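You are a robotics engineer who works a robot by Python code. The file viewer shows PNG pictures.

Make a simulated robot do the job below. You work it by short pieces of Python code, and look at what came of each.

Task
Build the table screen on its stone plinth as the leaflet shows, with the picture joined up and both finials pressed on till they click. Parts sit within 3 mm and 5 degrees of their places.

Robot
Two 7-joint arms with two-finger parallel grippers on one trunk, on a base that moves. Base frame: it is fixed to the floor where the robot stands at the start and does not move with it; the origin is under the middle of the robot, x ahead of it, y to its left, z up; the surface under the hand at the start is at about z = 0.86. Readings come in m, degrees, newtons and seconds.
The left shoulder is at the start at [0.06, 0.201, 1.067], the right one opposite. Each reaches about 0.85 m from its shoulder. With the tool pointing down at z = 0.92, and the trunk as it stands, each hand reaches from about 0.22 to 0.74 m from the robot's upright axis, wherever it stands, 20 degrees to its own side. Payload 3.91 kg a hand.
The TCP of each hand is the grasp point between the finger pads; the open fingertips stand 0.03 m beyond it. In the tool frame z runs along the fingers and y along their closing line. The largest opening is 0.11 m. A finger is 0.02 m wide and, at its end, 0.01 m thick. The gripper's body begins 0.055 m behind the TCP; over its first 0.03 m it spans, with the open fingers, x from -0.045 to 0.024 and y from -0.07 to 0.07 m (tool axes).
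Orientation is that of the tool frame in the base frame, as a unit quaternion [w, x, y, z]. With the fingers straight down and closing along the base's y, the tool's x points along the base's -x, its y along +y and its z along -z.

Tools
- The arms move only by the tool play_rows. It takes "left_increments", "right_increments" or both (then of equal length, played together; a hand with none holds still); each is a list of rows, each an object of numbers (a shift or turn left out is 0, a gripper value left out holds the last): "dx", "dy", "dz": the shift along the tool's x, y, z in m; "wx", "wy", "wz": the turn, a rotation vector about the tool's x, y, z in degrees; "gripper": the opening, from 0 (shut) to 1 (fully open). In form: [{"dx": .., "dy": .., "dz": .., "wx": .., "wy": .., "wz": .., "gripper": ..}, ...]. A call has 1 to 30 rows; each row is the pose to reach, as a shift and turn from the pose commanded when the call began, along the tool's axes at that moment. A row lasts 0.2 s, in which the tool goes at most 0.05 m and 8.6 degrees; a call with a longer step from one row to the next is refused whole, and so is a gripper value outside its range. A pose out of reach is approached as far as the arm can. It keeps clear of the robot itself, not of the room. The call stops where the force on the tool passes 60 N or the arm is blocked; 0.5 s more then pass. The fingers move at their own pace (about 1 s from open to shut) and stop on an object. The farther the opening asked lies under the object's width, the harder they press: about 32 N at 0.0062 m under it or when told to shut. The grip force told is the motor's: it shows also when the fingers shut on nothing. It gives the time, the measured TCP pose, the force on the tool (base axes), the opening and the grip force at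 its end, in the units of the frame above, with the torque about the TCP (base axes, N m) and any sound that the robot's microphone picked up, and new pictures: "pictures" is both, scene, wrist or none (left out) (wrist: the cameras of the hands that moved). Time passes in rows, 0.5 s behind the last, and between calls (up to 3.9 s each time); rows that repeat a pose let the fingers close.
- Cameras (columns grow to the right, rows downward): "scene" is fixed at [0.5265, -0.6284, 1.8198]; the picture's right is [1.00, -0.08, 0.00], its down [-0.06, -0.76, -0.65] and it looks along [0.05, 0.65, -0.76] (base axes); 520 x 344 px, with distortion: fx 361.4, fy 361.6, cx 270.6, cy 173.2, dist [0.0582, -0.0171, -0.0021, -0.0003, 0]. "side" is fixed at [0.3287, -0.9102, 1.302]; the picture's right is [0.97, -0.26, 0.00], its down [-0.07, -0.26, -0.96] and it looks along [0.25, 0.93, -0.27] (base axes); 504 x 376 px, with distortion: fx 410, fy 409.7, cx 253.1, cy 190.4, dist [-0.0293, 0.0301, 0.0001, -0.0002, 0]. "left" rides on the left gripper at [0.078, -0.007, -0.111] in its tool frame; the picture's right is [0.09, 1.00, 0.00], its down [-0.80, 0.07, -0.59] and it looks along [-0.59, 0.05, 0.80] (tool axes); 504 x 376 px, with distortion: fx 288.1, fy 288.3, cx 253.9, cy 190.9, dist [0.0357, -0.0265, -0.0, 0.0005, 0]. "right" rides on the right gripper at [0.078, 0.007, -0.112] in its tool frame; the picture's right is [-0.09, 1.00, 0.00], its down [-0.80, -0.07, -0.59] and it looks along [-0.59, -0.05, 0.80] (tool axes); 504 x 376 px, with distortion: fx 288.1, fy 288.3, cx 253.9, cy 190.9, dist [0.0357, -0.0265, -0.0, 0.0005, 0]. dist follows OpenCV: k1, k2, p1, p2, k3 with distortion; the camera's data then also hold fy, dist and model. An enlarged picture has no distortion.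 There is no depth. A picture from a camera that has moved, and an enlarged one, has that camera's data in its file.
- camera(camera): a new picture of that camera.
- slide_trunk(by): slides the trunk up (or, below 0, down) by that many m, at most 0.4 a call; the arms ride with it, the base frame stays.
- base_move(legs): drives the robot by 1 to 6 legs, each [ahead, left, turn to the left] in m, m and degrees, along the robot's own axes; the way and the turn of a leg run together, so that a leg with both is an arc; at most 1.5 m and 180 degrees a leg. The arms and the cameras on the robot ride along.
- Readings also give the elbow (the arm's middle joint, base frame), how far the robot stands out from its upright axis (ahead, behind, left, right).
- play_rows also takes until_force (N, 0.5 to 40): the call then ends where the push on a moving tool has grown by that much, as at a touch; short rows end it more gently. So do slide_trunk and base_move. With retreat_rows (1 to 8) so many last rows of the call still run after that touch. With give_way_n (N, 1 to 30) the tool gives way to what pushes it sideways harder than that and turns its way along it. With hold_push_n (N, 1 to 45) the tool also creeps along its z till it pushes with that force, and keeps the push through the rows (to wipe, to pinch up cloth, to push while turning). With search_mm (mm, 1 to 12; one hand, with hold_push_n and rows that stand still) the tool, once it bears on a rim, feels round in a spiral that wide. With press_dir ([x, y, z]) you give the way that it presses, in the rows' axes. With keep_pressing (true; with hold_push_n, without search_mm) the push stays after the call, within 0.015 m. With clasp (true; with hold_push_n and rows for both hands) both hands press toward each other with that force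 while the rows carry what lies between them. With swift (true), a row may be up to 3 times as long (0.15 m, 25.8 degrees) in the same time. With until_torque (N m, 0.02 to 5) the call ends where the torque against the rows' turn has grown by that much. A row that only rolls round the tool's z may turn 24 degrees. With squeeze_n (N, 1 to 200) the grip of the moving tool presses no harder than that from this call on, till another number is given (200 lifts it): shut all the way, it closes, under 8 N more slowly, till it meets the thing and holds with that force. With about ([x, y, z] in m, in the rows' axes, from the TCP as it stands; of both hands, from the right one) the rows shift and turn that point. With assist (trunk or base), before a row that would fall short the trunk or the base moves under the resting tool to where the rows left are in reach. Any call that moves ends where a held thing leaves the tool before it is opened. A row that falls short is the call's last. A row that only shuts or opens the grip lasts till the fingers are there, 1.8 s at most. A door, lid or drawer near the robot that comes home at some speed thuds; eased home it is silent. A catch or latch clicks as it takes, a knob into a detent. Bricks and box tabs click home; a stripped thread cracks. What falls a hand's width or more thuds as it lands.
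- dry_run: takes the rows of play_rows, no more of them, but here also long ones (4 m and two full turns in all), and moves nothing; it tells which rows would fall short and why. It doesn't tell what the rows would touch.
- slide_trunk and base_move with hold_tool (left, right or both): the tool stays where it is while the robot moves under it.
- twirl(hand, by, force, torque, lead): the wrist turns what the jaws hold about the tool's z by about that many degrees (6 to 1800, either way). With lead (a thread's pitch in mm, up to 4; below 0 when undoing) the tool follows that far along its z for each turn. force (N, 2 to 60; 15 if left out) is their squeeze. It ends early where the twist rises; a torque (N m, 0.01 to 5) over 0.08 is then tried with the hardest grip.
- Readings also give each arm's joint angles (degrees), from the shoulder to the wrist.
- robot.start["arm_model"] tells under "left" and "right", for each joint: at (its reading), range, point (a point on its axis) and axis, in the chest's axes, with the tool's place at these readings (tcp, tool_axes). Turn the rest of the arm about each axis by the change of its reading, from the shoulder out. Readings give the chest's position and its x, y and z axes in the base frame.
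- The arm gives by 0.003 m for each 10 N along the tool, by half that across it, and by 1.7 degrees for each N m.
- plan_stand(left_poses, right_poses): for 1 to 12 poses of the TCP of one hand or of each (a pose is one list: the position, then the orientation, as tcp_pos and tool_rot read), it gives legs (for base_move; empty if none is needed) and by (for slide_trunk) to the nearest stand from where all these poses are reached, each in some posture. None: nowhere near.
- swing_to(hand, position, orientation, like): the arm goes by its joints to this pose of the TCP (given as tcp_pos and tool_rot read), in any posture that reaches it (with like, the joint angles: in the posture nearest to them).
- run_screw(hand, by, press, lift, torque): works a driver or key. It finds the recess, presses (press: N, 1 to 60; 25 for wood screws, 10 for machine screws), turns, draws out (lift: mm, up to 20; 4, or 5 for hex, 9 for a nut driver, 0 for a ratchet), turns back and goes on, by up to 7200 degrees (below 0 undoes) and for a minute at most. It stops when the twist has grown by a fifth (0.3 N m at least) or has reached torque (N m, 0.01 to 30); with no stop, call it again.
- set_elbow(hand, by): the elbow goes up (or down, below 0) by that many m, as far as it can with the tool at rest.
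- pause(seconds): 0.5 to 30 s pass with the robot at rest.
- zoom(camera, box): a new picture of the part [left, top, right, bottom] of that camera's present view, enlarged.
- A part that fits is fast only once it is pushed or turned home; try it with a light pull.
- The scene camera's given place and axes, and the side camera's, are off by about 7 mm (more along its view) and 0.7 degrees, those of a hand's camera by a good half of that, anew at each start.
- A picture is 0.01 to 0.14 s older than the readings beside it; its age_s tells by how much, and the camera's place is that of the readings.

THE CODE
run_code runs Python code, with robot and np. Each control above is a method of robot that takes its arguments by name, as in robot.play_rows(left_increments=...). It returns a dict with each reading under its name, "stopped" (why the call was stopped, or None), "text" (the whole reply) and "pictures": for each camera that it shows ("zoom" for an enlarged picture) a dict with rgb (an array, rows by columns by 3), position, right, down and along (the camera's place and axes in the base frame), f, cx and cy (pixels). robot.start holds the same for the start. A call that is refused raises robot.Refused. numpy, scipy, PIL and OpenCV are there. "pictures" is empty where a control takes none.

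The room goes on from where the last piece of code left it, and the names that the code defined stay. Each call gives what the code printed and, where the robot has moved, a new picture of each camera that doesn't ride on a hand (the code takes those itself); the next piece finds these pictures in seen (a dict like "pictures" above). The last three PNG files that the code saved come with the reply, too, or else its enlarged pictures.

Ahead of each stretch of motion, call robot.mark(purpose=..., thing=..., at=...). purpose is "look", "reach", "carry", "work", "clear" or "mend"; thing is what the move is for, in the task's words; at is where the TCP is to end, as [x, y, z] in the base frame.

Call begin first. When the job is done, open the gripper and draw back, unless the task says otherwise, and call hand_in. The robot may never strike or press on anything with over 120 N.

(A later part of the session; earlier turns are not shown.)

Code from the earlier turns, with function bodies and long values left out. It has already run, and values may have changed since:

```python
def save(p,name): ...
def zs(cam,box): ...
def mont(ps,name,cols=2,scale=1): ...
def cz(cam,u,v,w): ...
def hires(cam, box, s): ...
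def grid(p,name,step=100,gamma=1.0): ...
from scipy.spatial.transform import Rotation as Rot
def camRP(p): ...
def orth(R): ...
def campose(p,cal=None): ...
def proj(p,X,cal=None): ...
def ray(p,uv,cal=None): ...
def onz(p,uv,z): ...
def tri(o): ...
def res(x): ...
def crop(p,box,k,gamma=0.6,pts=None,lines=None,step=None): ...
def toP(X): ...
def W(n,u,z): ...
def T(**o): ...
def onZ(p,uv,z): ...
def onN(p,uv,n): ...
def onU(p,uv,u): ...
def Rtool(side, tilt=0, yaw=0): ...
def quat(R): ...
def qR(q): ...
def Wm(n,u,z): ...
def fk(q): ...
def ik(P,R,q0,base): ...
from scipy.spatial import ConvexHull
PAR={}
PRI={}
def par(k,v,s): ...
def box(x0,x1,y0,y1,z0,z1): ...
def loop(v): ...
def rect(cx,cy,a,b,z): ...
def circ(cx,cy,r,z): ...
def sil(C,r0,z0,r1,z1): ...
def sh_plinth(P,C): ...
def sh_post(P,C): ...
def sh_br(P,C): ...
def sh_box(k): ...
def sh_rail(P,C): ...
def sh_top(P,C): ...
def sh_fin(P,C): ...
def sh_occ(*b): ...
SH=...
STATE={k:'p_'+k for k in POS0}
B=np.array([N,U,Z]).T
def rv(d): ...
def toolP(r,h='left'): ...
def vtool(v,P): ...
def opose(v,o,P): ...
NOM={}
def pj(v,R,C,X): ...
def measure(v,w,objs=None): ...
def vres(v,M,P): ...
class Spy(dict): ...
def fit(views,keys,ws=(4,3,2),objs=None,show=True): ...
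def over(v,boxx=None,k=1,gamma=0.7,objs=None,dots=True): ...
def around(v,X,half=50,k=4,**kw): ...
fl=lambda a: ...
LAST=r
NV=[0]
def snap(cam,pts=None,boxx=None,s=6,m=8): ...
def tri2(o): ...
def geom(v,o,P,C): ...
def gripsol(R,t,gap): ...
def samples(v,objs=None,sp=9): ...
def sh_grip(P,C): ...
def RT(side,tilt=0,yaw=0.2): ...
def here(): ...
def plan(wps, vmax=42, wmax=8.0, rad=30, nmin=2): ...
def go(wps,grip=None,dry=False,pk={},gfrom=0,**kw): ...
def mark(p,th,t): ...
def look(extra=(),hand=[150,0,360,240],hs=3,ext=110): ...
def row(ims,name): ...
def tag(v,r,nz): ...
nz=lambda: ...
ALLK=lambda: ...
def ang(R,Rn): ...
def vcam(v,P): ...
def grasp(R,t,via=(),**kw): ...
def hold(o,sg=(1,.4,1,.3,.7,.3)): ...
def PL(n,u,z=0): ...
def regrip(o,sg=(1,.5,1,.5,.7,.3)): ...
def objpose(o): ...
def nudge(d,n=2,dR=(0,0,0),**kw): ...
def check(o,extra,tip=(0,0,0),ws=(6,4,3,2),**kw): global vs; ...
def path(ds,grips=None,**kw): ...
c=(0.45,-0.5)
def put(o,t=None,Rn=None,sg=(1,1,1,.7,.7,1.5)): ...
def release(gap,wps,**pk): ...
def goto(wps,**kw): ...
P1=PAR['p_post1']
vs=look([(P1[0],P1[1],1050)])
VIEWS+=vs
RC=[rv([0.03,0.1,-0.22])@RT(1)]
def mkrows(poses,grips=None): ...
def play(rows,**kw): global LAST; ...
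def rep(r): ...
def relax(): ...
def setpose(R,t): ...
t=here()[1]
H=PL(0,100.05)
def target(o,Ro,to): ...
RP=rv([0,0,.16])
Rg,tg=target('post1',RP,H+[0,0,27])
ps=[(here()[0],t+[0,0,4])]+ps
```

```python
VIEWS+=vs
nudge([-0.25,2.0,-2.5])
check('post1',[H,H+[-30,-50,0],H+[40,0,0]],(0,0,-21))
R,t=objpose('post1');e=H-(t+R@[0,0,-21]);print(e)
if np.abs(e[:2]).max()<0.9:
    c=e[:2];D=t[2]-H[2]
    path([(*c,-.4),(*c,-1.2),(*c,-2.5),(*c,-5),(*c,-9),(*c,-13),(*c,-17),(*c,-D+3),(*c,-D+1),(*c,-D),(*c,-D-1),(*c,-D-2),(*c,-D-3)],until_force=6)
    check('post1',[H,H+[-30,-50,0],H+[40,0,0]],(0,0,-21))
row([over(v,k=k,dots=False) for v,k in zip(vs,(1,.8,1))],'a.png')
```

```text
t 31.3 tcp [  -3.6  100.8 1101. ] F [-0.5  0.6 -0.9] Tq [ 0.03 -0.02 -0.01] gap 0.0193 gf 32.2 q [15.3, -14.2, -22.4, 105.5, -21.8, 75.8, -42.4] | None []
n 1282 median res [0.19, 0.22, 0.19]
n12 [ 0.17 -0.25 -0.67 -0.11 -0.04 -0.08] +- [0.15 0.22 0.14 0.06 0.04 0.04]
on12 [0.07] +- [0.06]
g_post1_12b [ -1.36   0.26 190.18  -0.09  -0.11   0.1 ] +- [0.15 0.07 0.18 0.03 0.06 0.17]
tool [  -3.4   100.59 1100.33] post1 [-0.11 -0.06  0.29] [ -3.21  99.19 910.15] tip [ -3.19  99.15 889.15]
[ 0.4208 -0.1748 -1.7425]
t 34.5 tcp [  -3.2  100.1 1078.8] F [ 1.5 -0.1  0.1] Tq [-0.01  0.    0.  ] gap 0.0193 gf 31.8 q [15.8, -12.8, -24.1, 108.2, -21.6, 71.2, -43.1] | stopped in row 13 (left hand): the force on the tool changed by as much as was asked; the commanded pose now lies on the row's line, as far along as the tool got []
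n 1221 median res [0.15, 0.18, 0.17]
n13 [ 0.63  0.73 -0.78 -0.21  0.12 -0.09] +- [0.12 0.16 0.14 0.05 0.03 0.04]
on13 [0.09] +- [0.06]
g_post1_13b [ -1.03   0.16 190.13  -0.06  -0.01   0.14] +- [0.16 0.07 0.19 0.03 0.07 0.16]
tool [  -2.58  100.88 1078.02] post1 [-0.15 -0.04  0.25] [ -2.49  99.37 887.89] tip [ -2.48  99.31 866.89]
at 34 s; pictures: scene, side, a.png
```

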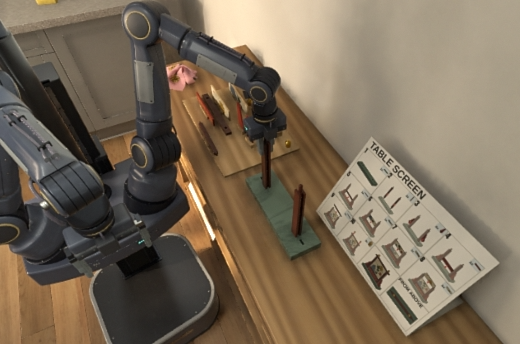

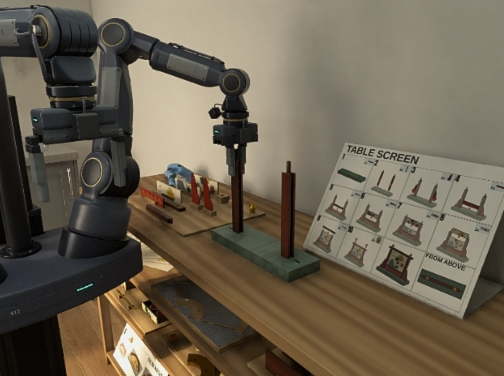

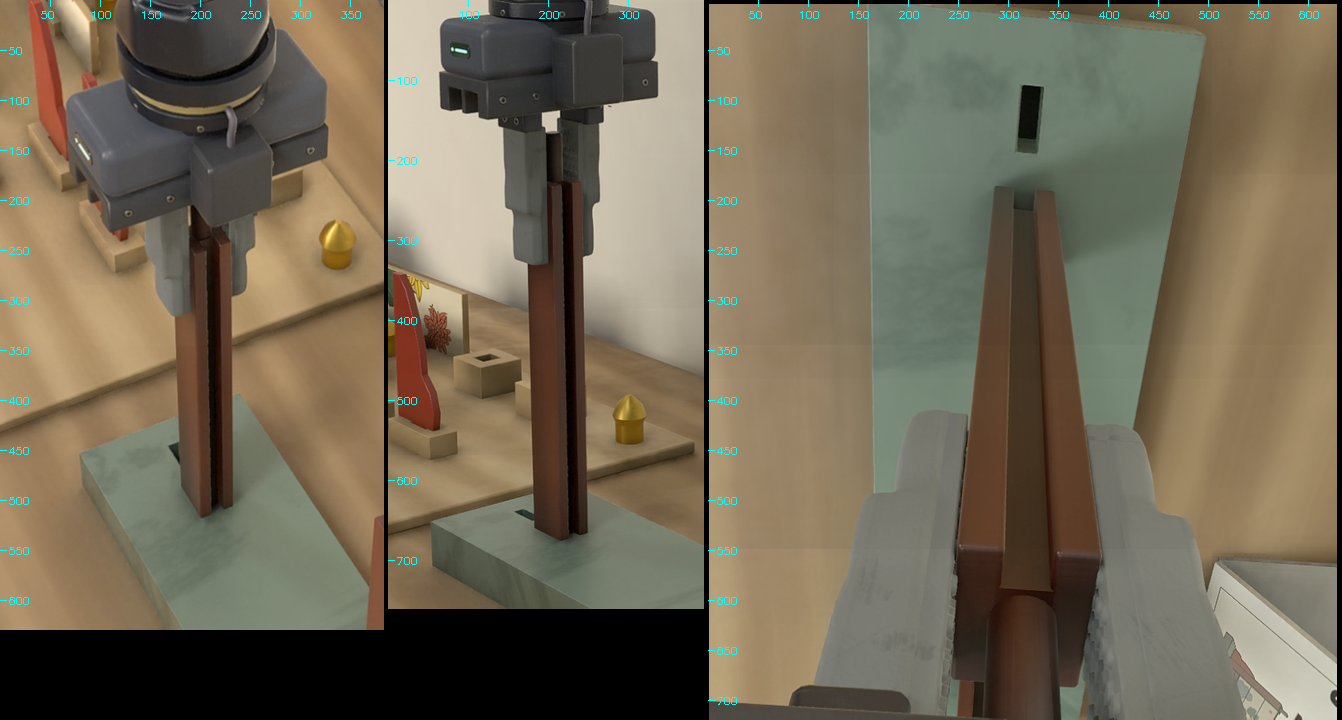

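```python
put('post1');relax();t=here()[1]
mark('clear','second post',(t[0],t[1],1165))
release(45,[(here()[0],(t[0],t[1],1165))])
Rb=RT(-1,22,0.3);b=PAR['p_br2'];tg=b[:3]+[0,-33,53]
wp=[(RT(1,0,90),(20,200,1170)),(RT(-1,16,-10),(40,288,1075)),(Rb,tg-45*Rb[:,2])]
print(Rb,tg)
go(wp,grip=26,dry=True)
```

```text
t 36.6 tcp [  -1.8  100.9 1165.3] F [0.7 0.  0.1] Tq [ 0.02 -0.03  0.  ] gap 0.0455 gf 0.0 q [14.2, -15.8, -18.3, 95.5, -21.8, 88.3, -41.9] | None []
[[ 0.0049 -1.     -0.002 ]
 [-0.9272 -0.0052  0.3746]
 [-0.3746  0.     -0.9272]] [ 39.8431 312.8024 937.7101]
26 left hand would fall short: row 26 (row 26: joint 6, 7 at its end (1 is at the shoulder); short by 0.002 m and 37.0 degrees; another posture of the arm reaches the last pose; with assist the robot looks for a place from which the rows are in reach)
at 37 s; pictures: scene, side
```

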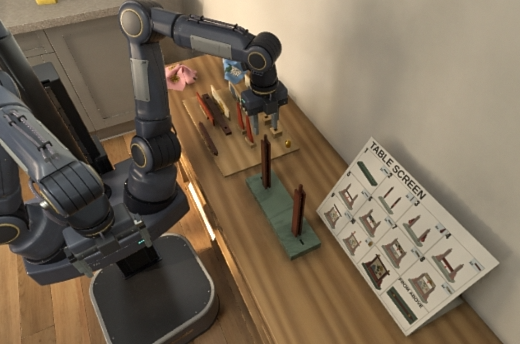

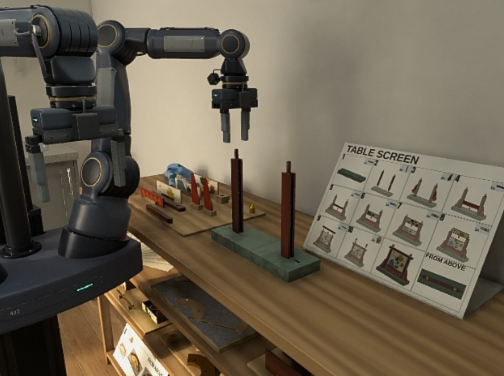

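```python
def mkrows(poses,grips=None):
    R0,t0=here();rows=[];Rc=RC[0];wp_=np.zeros(3)
    for i,(R,t) in enumerate(poses):
        d=Rc.T@(np.array(t)-t0)/1000;w=np.degrees(Rot.from_matrix(Rc.T@R@R0.T@Rc).as_rotvec());a=np.linalg.norm(w)
        if a>90:
            w2=w*(a-360)/a
            if np.linalg.norm(w2-wp_)<np.linalg.norm(w-wp_): w=w2
        wp_=w
        row=dict(zip(('dx','dy','dz','wx','wy','wz'),fl(np.round(np.r_[d,w],6))))
        if grips is not None and grips[i] is not None: row['gripper']=float(np.clip(grips[i],0,1))
        rows.append(row)
    return rows
print(mkrows(plan(wp))[-3:])
go(wp,grip=26,dry=True)
```

```text
[{'dx': 0.192028, 'dy': 0.042785, 'dz': 0.14746, 'wx': -30.102568, 'wy': -1.014289, 'wz': -173.726632}, {'dx': 0.194333, 'dy': 0.042837, 'dz': 0.175018, 'wx': -33.257655, 'wy': -0.376635, 'wz': -176.14966}, {'dx': 0.195198, 'dy': 0.042856, 'dz': 0.185352, 'wx': -34.460843, 'wy': -0.132043, 'wz': -177.04347}]
26 every row is in reach
at 37 s; pictures: scene, side
```

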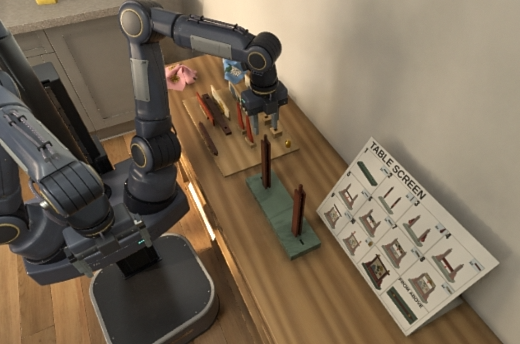

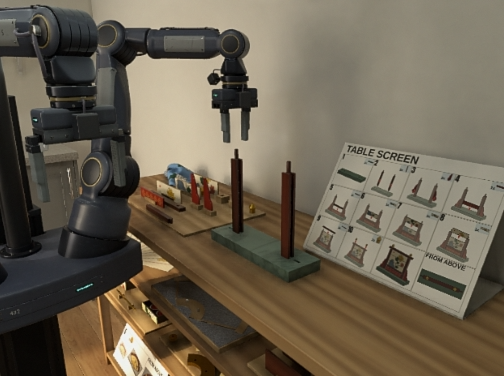

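```python
def surf(x0,x1,y0,y1,z0,z1,s=5):
    ax=[np.linspace(a,b,max(2,int(abs(b-a)/s)+2)) for a,b in((x0,x1),(y0,y1),(z0,z1))];G=np.stack(np.meshgrid(*ax,indexing='ij'),-1);m=np.ones(G.shape[:3],bool);m[1:-1,1:-1,1:-1]=0;return G[m]
def cloud(gap):
    g=gap/2;th=np.linspace(0,2*np.pi,40)
    cy=lambda r,zs:np.concatenate([np.c_[r*np.cos(th),r*np.sin(th),np.full(40,z)] for z in zs])
    return dict(fing=np.concatenate([surf(-10,10,s*g,s*(g+10),0,30,2) for s in(1,-1)]+[surf(-10,10,s*g,s*(g+16),-55,3,3) for s in(1,-1)]),body=np.r_[surf(-24,24,-57,57,-105,-55),surf(-45,-22,-20,20,-102,-58)],wrist=np.r_[cy(38,range(-170,-100,6)),cy(62,range(-245,-165,8))],cam=np.r_[surf(30,80,-15,5,-135,-122),surf(72,114,-25,12,-148,-105)])
def clear(ps,gap,skip=()):
    best={}
    for o,k in STATE.items():
        if k[0]=='g' or o in skip: continue
        R,t=objpose(o);eq=[ConvexHull(x@R.T+t).equations for x in SH[o](PAR,np.array([1e3,0,0]))[0]]
        for nm,c in cloud(gap).items():
            for i,(Rt,tt) in enumerate(ps):
                X=c@Rt.T+tt;d=min((X@q[:,:3].T+q[:,3]).max(1).min() for q in eq)
                if d<best.get((o,nm),(25,))[0]: best[(o,nm)]=(round(float(d),1),i)
    print('clearance',best);return min([v[0] for v in best.values()]+[25])
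if clear(plan(wp)+[(Rb,tg)],26)>5:
    mark('reach','first bracket',tg)
    goto(wp,grip=26)
    vs=look([b[:3],b[:3]+[0,-50,-10]]);fit(vs,[nz(),'o'+nz()],ws=(10,6,4,3,2))
    print(here()[1],wp[-1][1],ang(here()[0],Rb))
    row([over(v,k=k) for v,k in zip(vs,(1.3,1.3,1))],'a.png')
```

```text
clearance {('post1', 'fing'): (17.8, 0), ('post1', 'cam'): (22.6, 25), ('br2', 'fing'): (10.2, 26), ('br2', 'body'): (21.7, 26), ('hb2', 'fing'): (21.5, 26)}
t 42.5 tcp [ 39.7 296.1 978.7] F [-0.  -0.9  0.4] Tq [-0.    0.02  0.  ] gap 0.0262 gf 0.1 q [62.6, -1.5, -14.6, 116.0, -34.3, 53.0, 116.9] | None []
n 1096 median res [0.24, 0.27, 0.37]
n15 [ 0.57  0.61  1.12 -0.1   0.07  0.08] +- [0.05 0.14 0.13 0.03 0.04 0.03]
on15 [0.11] +- [0.07]
[ 40.3077 296.6875 979.8177] [ 39.9314 295.9453 979.4334] [ 0.13  0.16 -0.  ]
at 42 s; pictures: scene, side, a.png
```

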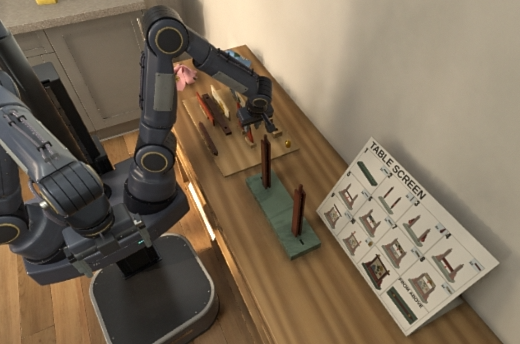

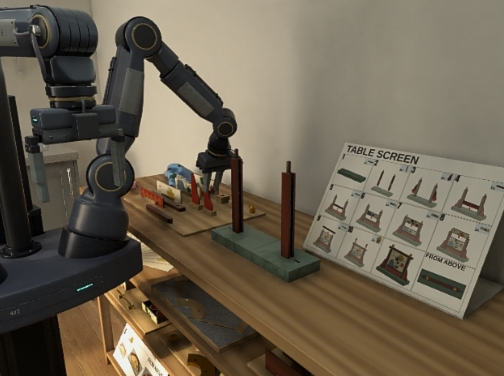

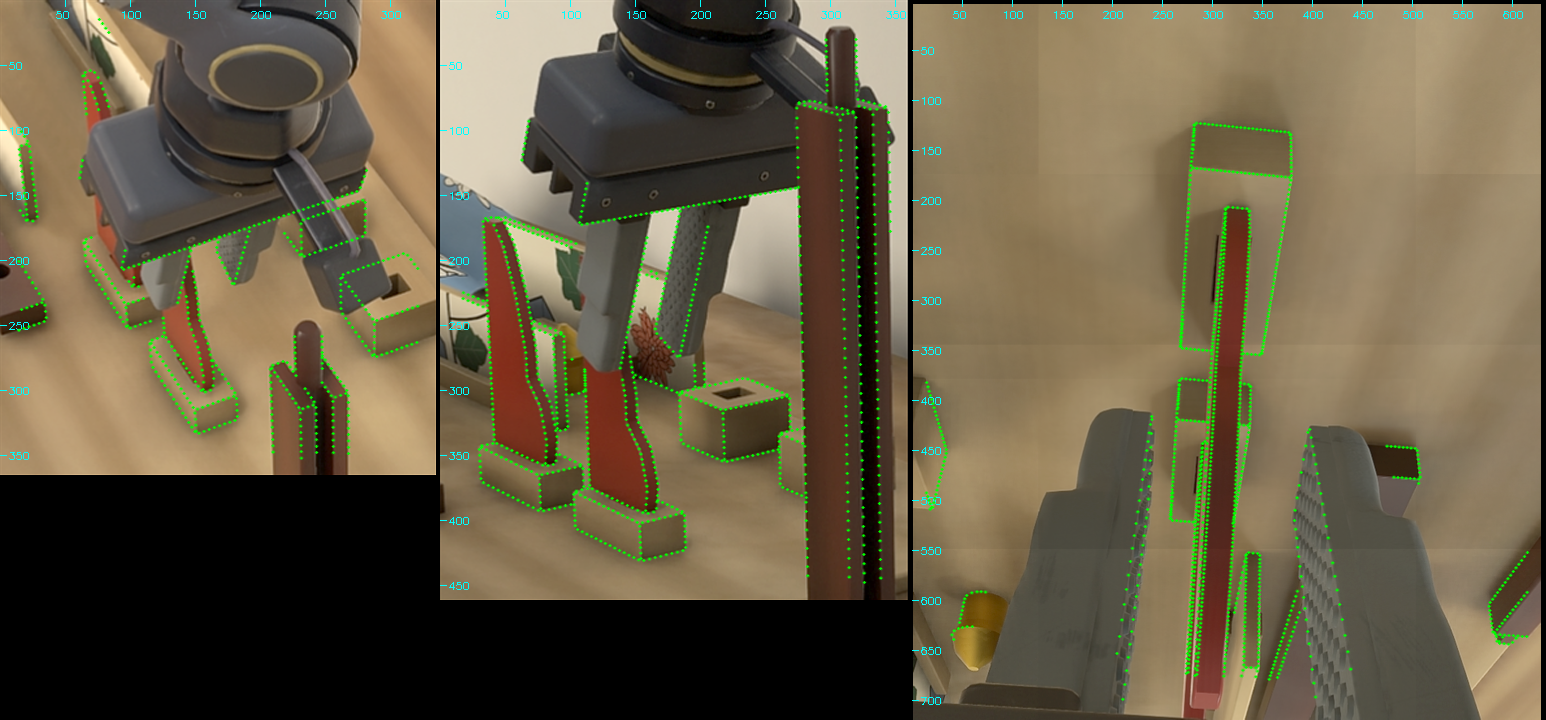

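```python
_gs=gripsol
def gripsol(R,t,gap): return _gs(R,t,gap)+[box(70,114,-25,12,-148,-113)[0]@R.T+t,box(30,80,-16,6,-136,-120)[0]@R.T+t,box(-55,55,-55,55,-255,-160)[0]@R.T+t]
VIEWS+=vs
relax();grasp(Rb,tg);setpose(Rb,tg);hold('br2')
check('br2',[b[:3],b[:3]+[0,-50,-10]])
t=here()[1];relax()
BRo=PL(0,-106.7)
Rg,tg=target('br2',RP,BRo+[0,-11,19])
wp=[(here()[0],t+[0,0,45]),(Rg,(85,270,1005)),(Rg,(85,-150,1005)),(Rg,(tg[0],tg[1]-25,975)),(Rg,tg)]
ps=[(here()[0],t+[0,0,3])]+plan(wp,rad=25,vmax=40);print(len(ps),tg)
clear(ps,6);print(robot.dry_run(left_increments=mkrows(ps))['text'])
```

```text
t 44.3 tcp [ 39.9 311.9 937.9] F [ 0.1 -0.2  0.6] Tq [-0.02 -0.03  0.  ] gap 0.0054 gf 31.8 q [64.9, 4.4, -17.4, 118.3, -35.5, 43.5, 117.3] | None []
g_br2_17 [-10.7425  -0.1728  61.5026   0.       0.       0.    ]
n 690 median res [0.23, 0.22, 0.17]
n17 [-0.32  0.84  0.1   0.02  0.07 -0.09] +- [0.08 0.15 0.12 0.04 0.07 0.03]
on17 [-0.1] +- [0.09]
g_br2_17b [-10.73  -0.26  61.9   -0.23   0.01  -0.11] +- [0.31 0.16 0.39 0.23 0.6  0.24]
tool [ 39.62 312.76 938.  ] br2 [0.16 0.4  0.5 ] [ 39.53 346.06 884.72] tip [ 39.53 346.06 884.72]
20 [  -2.6889 -151.9188  959.7866]
clearance {('post1', 'body'): (20.3, 8), ('post2', 'fing'): (17.3, 19), ('post2', 'body'): (17.8, 19), ('hb2', 'fing'): (24.8, 0)}
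every row is in reach
at 44 s; pictures: scene, side, 278_zoom.png, 279_zoom.png, 280_zoom.png
```

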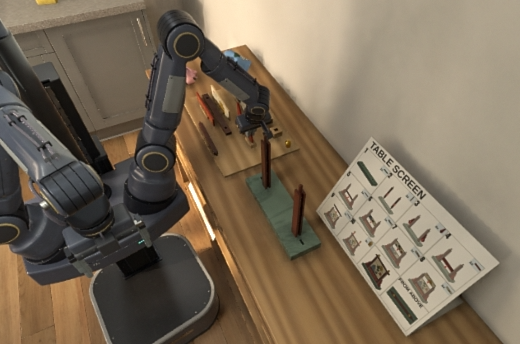

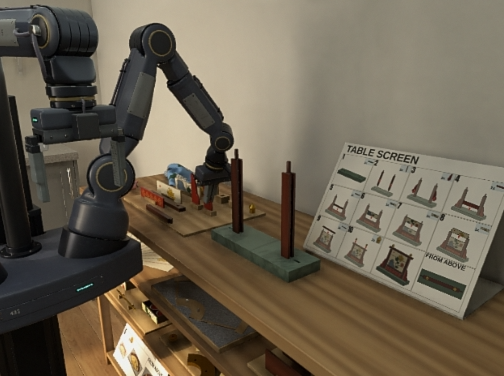

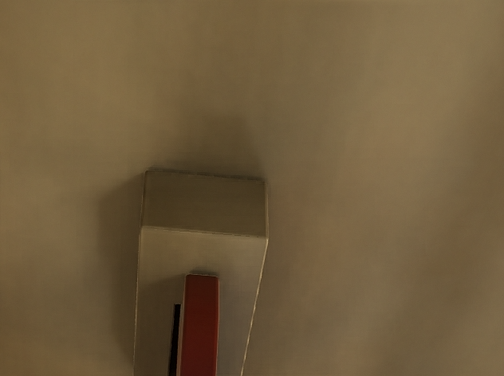

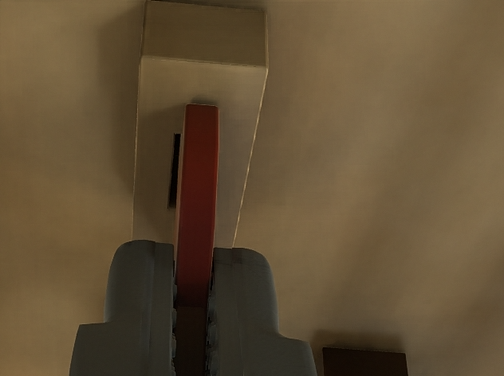

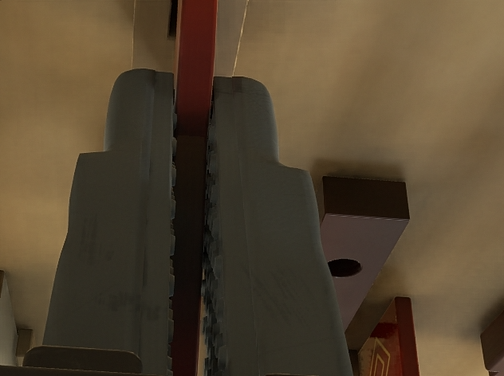

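```python
def targetR(o,R,to): return R,np.array(to)-R@PAR[STATE[o]][:3]
Rg,tg=targetR('br2',RT(-1,22,0.1),BRo+[0,-11,19])
wp=[(here()[0],t+[0,0,45]),(Rg,(88,270,1005)),(Rg,(88,-150,1005)),(Rg,(tg[0],tg[1]-25,975)),(Rg,tg)]
ps=[(here()[0],t+[0,0,3])]+plan(wp,rad=25,vmax=36)
mark('carry','first bracket',tg+[0,11,-19])
play(mkrows(ps));setpose(*ps[-1])
check('br2',[BRo+[-50,-60,0],BRo+[40,0,0],BRo+[0,0,230]],(0,-26.5,-13),ws=(10,6,4,3,2),hs=4)
row([over(v,k=k) for v,k in zip(vs,(1,1,1))],'a.png')
```

```text
t 49.0 tcp [  -4.5 -153.4  959.2] F [-0.5  0.3 -0.4] Tq [-0.01  0.01 -0.01] gap 0.0051 gf 32.3 q [21.6, 42.8, 4.0, 65.0, -30.4, 88.2, 163.1] | None []
n 755 median res [0.32, 0.3, 0.2]
n18 [-0.1  -0.65 -0.35  0.4   0.26  0.11] +- [0.11 0.12 0.12 0.05 0.07 0.04]
on18 [-0.1] +- [0.08]
g_br2_18b [-10.52  -0.28  62.06   0.81   0.23   0.02] +- [0.14 0.1  0.23 0.13 0.29 0.19]
tool [  -4.6  -154.05  958.85] br2 [ 0.11 -0.61  0.13] [  -4.66 -120.73  905.45] tip [  -4.46 -147.21  892.4 ]
at 49 s; pictures: scene, side, a.png
```

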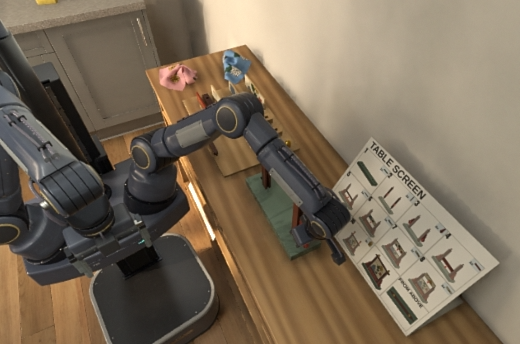

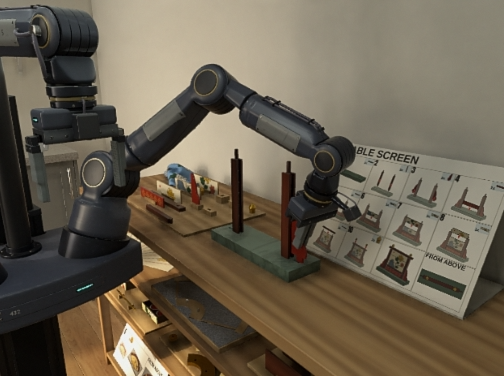

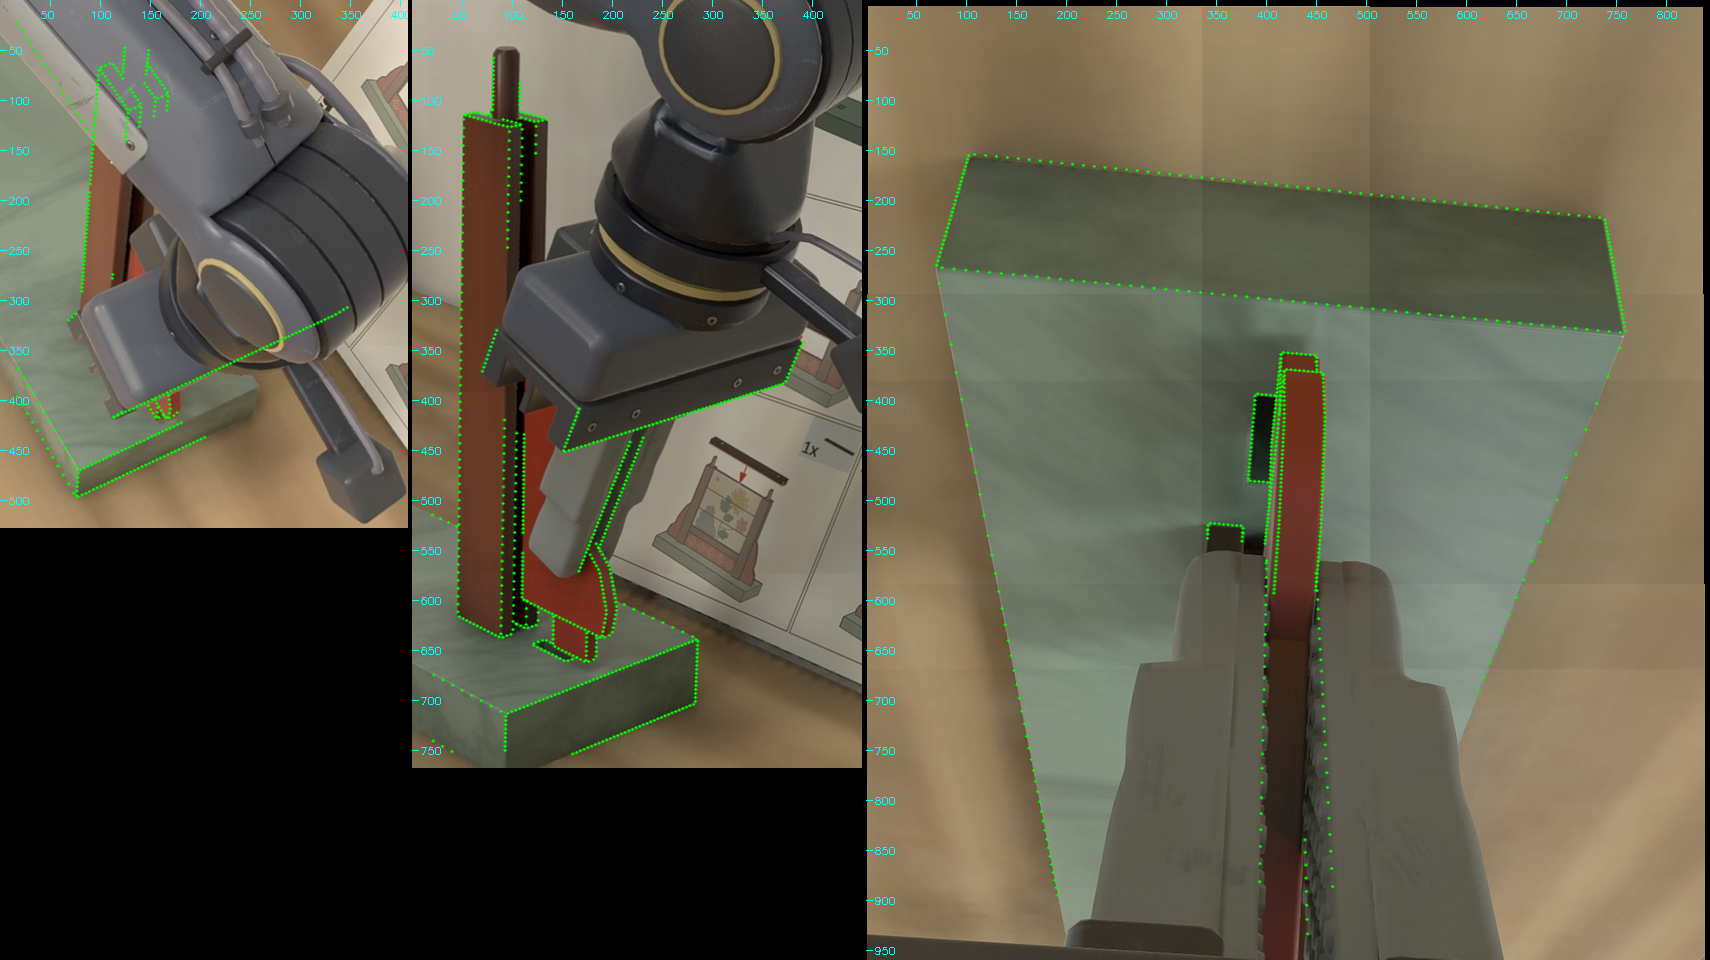

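```python
def armclear(d=(0,0,0)):
    E=toP(LAST['left_elbow'])*1000;R,t=here();Wr=t-205*R[:,2]+d;E=E+np.array(d)*0.5
    for u in(-100,100):
        X=PL(0,u,230);s=np.clip((X-E)@(Wr-E)/np.sum((Wr-E)**2),0,1);print('pin',u,'to forearm axis',round(np.linalg.norm(E+s*(Wr-E)-X),1),'s',round(s,2))
    print(E,Wr)
armclear();armclear((2,13,-18))
vs[0]['skip']=['post2','plinth']
fit(vs,[nz(),'o'+nz(),STATE['br2'],STATE['post2'],'d_br'],ws=(4,3,2))
R,t=objpose('br2');print(ang(R,np.eye(3)),t,t+R@[0,0,100],PL(0,-133.2))
mont([around(vs[1],BRo+[0,-25,15],70,4.5,dots=d,gamma=.55) for d in (False,True)],'a.png')
save(hires('side',[190,60,380,230],4),'b.png')
```

```text
pin -100 to forearm axis 87.5 s 0.68
pin 100 to forearm axis 183.0 s 0.13
[ -96.1386   45.9869 1270.9   ] [  -3.6207 -231.964  1148.4643]
pin -100 to forearm axis 69.5 s 0.7
pin 100 to forearm axis 171.2 s 0.15
[ -95.1386   52.4869 1261.9   ] [  -1.6207 -218.964  1130.4643]
n 712 median res [0.6, 0.14, 0.11]
n18 [-0.35 -0.98 -0.31  0.29  0.17  0.03] +- [0.1  0.09 0.1  0.04 0.06 0.03]
on18 [-0.08] +- [0.08]
g_br2_18b [-10.57  -0.01  61.78   0.05   0.43  -0.13] +- [0.19 0.09 0.23 0.1  0.32 0.16]
q_post2_6 [  -2.35 -101.32  888.02    0.08   -0.09    0.34] +- [0.18 0.22 0.25 0.22 0.21 0.32]
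d_br [  5.82 100.3  -35.11 -17.77  13.68] +- [0.06 2.   0.33 0.41 0.36]
[-0.2  -0.05  0.48] [  -5.0506 -121.2261  905.7031] [  -5.1474 -120.8816 1005.7025] [  -2.1326 -134.2733  887.4227]
at 49 s; pictures: a.png, b.png
```

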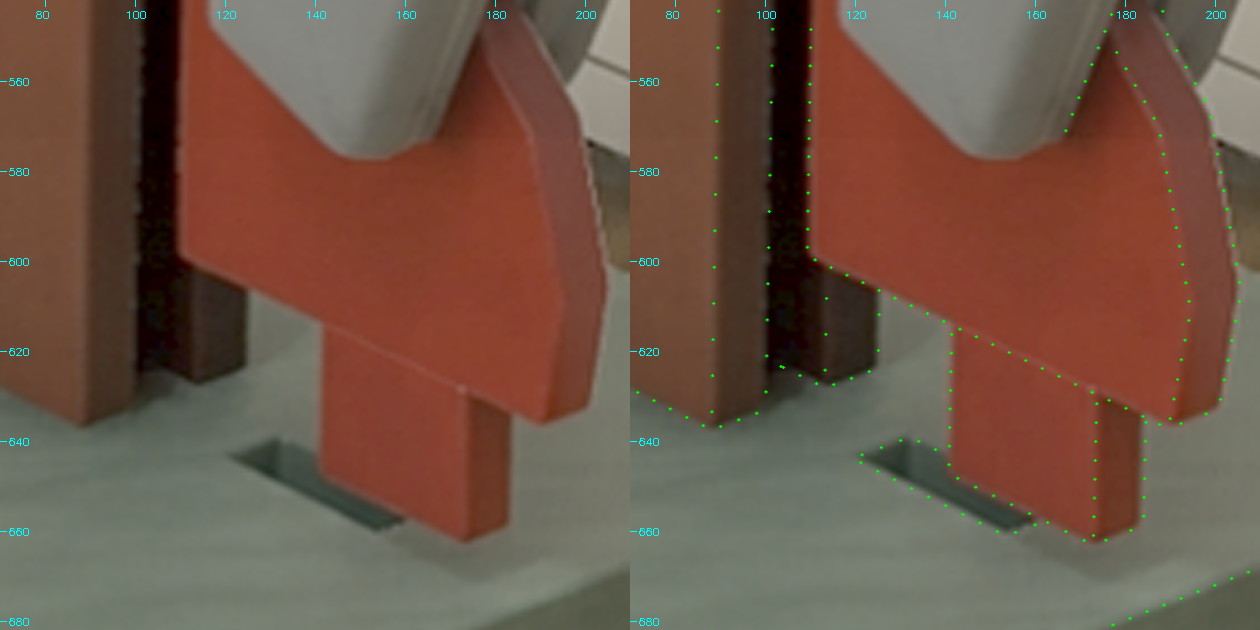

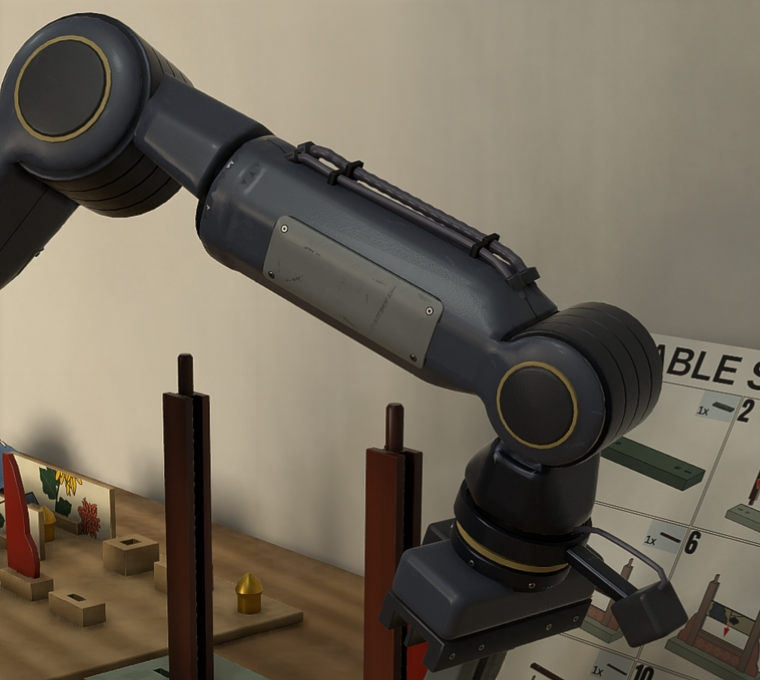

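```python
PAR['d_br'][0]=5.35;par('d_br',PAR['d_br'],[.05,.3,.3,.3,.3])
nudge([2.7,5.0,-1.0])
def check(o,extra,tip=(0,0,0),ws=(6,4,3,2),use=None,also=(),skips={},**kw):
    global vs
    vs=look(extra,**kw);regrip(o)
    for i,s_ in skips.items(): vs[i]['skip']=s_
    fit([vs[i] for i in use] if use else vs,[nz(),'o'+nz(),STATE[o]]+[STATE[a] for a in also],ws=ws)
    R,t=objpose(o);print('tool',np.round(here()[1],2),o,ang(R,np.eye(3) if R[0,0]>0 else rv([0,0,180])),np.round(t,2),'tip',np.round(t+np.array(tip,float)@R.T,2))
check('br2',[BRo+[-50,-60,0],BRo+[40,0,0],BRo+[0,0,230]],[(0,-26.45,-13.7),(0,0,100)],use=(1,2),also=['post2'],hs=4)
row([over(vs[1],k=1),over(vs[2],[300,330,520,800],2),over(vs[2],[300,330,520,800],2,dots=False)],'a.png')
```

```text
t 49.8 tcp [  -1.1 -147.4  958.3] F [ 0.5  1.  -0.4] Tq [-0.02  0.01  0.  ] gap 0.0051 gf 32.2 q [22.1, 42.2, 3.8, 66.1, -30.4, 87.6, 162.8] | None []
n 674 median res [0.14, 0.17]
n19 [-1.04 -1.17 -0.75  0.09  0.07  0.05] +- [0.1  0.1  0.1  0.04 0.06 0.04]
on19 [-0.09] +- [0.08]
g_br2_19b [-10.66  -0.21  62.04   0.06   0.49  -0.19] +- [0.14 0.09 0.21 0.1  0.28 0.17]
q_post2_6 [  -2.55 -101.61  888.2     0.13   -0.12    0.52] +- [0.11 0.16 0.22 0.22 0.2  0.33]
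tool [  -2.18 -148.61  957.55] br2 [-0.26 -0.04  0.51] [  -2.21 -115.26  904.16] tip [[  -1.97 -141.77  890.58]
 [  -2.28 -114.81 1004.16]]
at 50 s; pictures: scene, side, a.png
```

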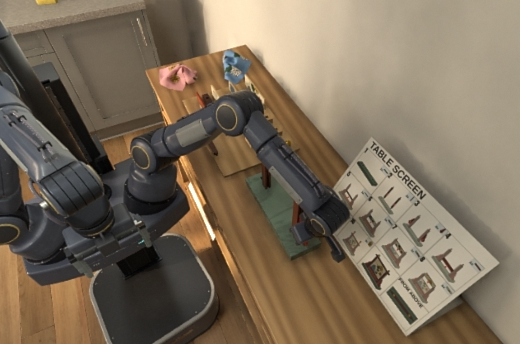

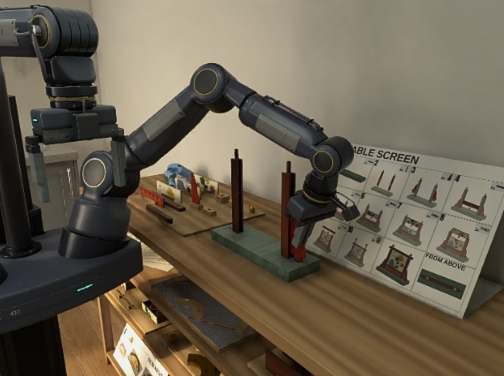

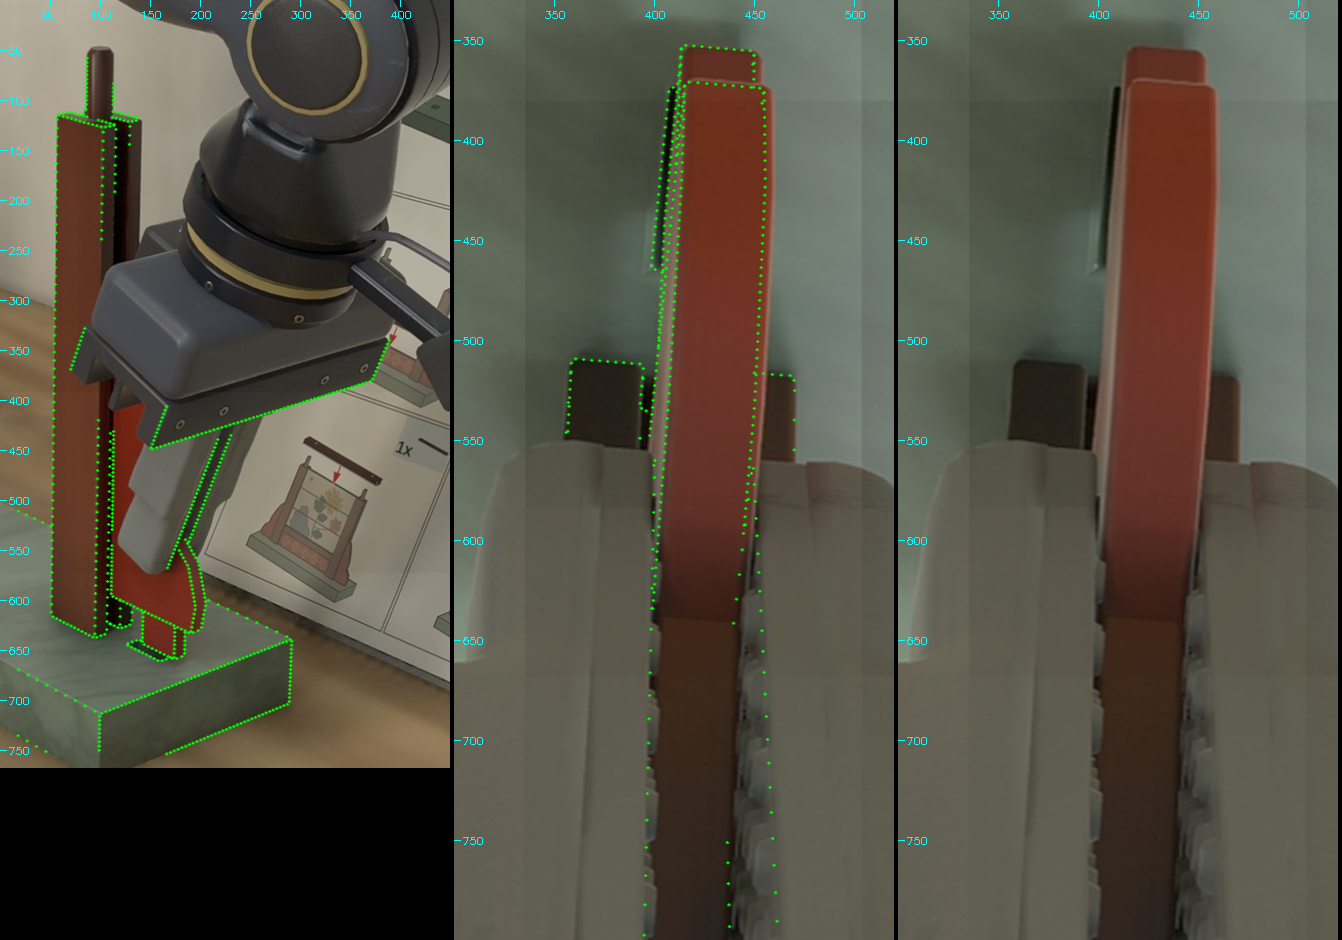

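```python
PAR['d_br'][0]=5.8;PRI['d_br'][0][0]=5.8
c=(0.0,7.2);D=16.6
path([(0,2,0),(0,5,0),(0,7.2,-.3),(*c,-1.5),(*c,-3),(*c,-5),(*c,-9),(*c,-D+3),(*c,-D+1),(*c,-D),(*c,-D-1),(*c,-D-2),(*c,-D-3)],until_force=6)
check('br2',[BRo+[-50,-60,0],BRo+[40,0,0],BRo+[0,0,230]],[(0,-26.45,-13.7),(0,0,100)],use=(1,2),also=['post2'],hs=3)
row([over(vs[1],k=1,dots=False),over(vs[2],dots=False)],'a.png')
```

```text
t 53.0 tcp [  -0.9 -140.7  940.5] F [-2.4 -0.4  0.7] Tq [0.03 0.12 0.  ] gap 0.0051 gf 32.3 q [22.9, 42.4, 3.1, 68.5, -30.2, 84.6, 162.8] | stopped in row 13 (left hand): the force on the tool changed by as much as was asked; the commanded pose now lies on the row's line, as far along as the tool got []
n 534 median res [0.12, 0.16]
n20 [-0.42 -0.28  0.47  0.1   0.05 -0.03] +- [0.1  0.1  0.11 0.05 0.07 0.04]
on20 [-0.15] +- [0.11]
g_br2_20b [-10.56   0.05  62.03   0.06   0.49  -0.13] +- [0.29 0.13 0.34 0.18 0.62 0.22]
q_post2_6 [  -2.04 -101.41  888.18   -0.17    0.16    1.33] +- [0.58 0.67 0.45 0.31 0.28 0.39]
tool [  -1.35 -140.97  940.97] br2 [-0.29  0.2   0.42] [  -1.84 -107.75  887.53] tip [[  -1.69 -134.27  873.97]
 [  -1.48 -107.25  987.53]]
at 53 s; pictures: scene, side, a.png
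```

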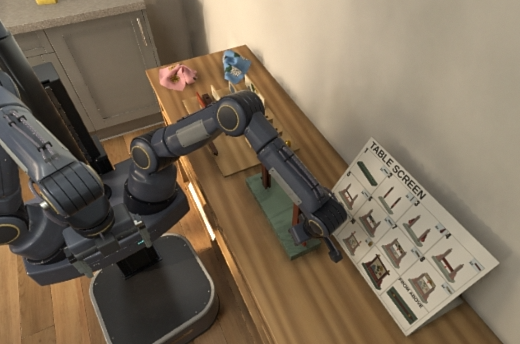

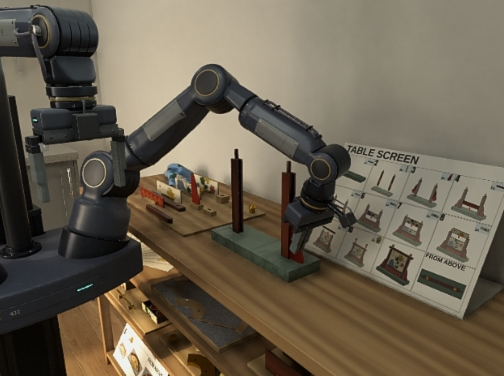

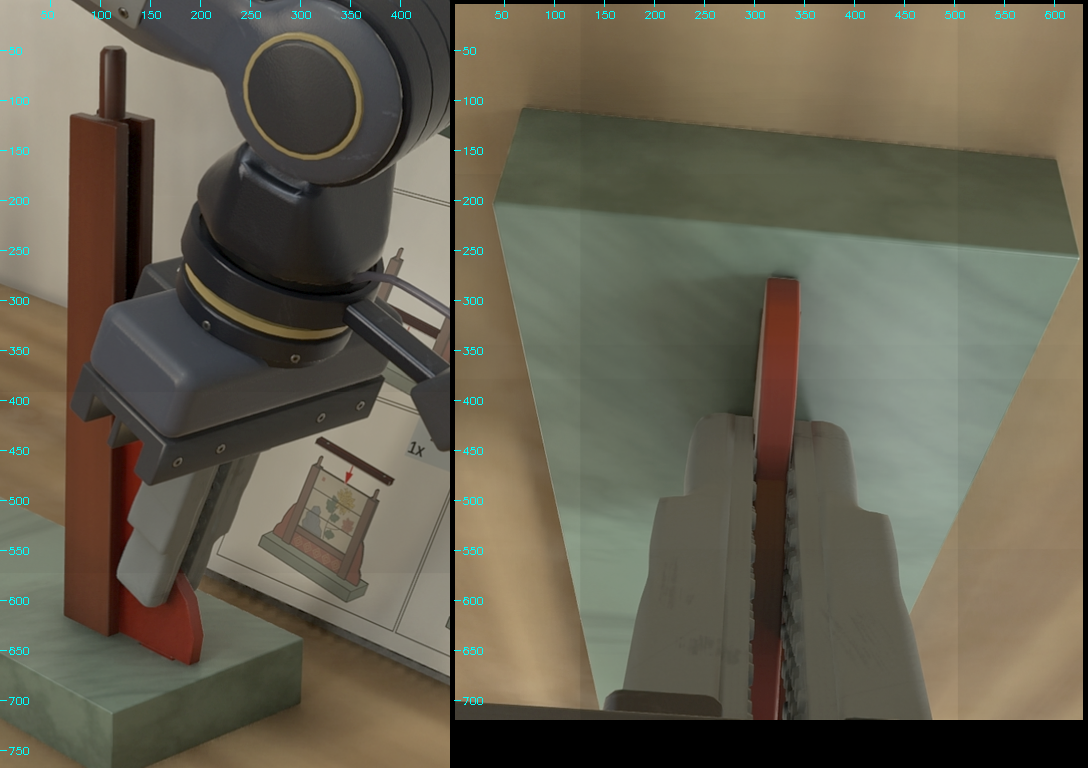

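```python
put('br2');relax();R,t=here()
b=PAR['p_br1'];tg=b[:3]+[0,-33,53]
w1=t-85*R[:,2]
wp=[(Rb,(90,-175,1035)),(Rb,(90,300,1035)),(Rb,tg-85*Rb[:,2]),(Rb,tg-45*Rb[:,2])]
mark('clear','first bracket',w1)
release(26,[(R,w1)])
if clear(plan(wp,rad=35),26)>5:
    mark('reach','second bracket',tg)
    goto(wp,pk=dict(rad=35))
    vs=look([b[:3],b[:3]+[0,-50,-10]]);fit(vs,[nz(),'o'+nz()],ws=(10,6,4,3,2))
    print(here()[1],wp[-1][1],ang(here()[0],Rb))
    row([over(v,k=k) for v,k in zip(vs,(1.3,1.3,1))],'a.png')
```

```text
t 55.1 tcp [   0.2 -171.6 1018. ] F [ 0.5 -0.3 -1.1] Tq [-0.01 -0.05  0.01] gap 0.0263 gf 0.2 q [18.1, 42.4, 2.4, 54.7, -29.1, 98.2, 159.8] | None []
clearance {('post2', 'body'): (24.0, 4), ('br1', 'fing'): (9.8, 18)}
t 59.6 tcp [ 39.  376.5 980.5] F [ 0.   0.3 -0.1] Tq [-0.04 -0.    0.01] gap 0.0263 gf 0.2 q [63.9, -1.4, -30.0, 114.9, -29.6, 45.5, 99.2] | None []
n 1065 median res [0.16, 0.21, 0.25]
n22 [ 0.73  0.59 -0.13 -0.05 -0.09  0.06] +- [0.04 0.09 0.11 0.03 0.03 0.02]
on22 [-0.01] +- [0.06]
[ 39.7173 377.132  980.3725] [ 39.472  375.9343 979.5485] [-0.13 -0.17 -0.1 ]
at 60 s; pictures: scene, side, a.png
```

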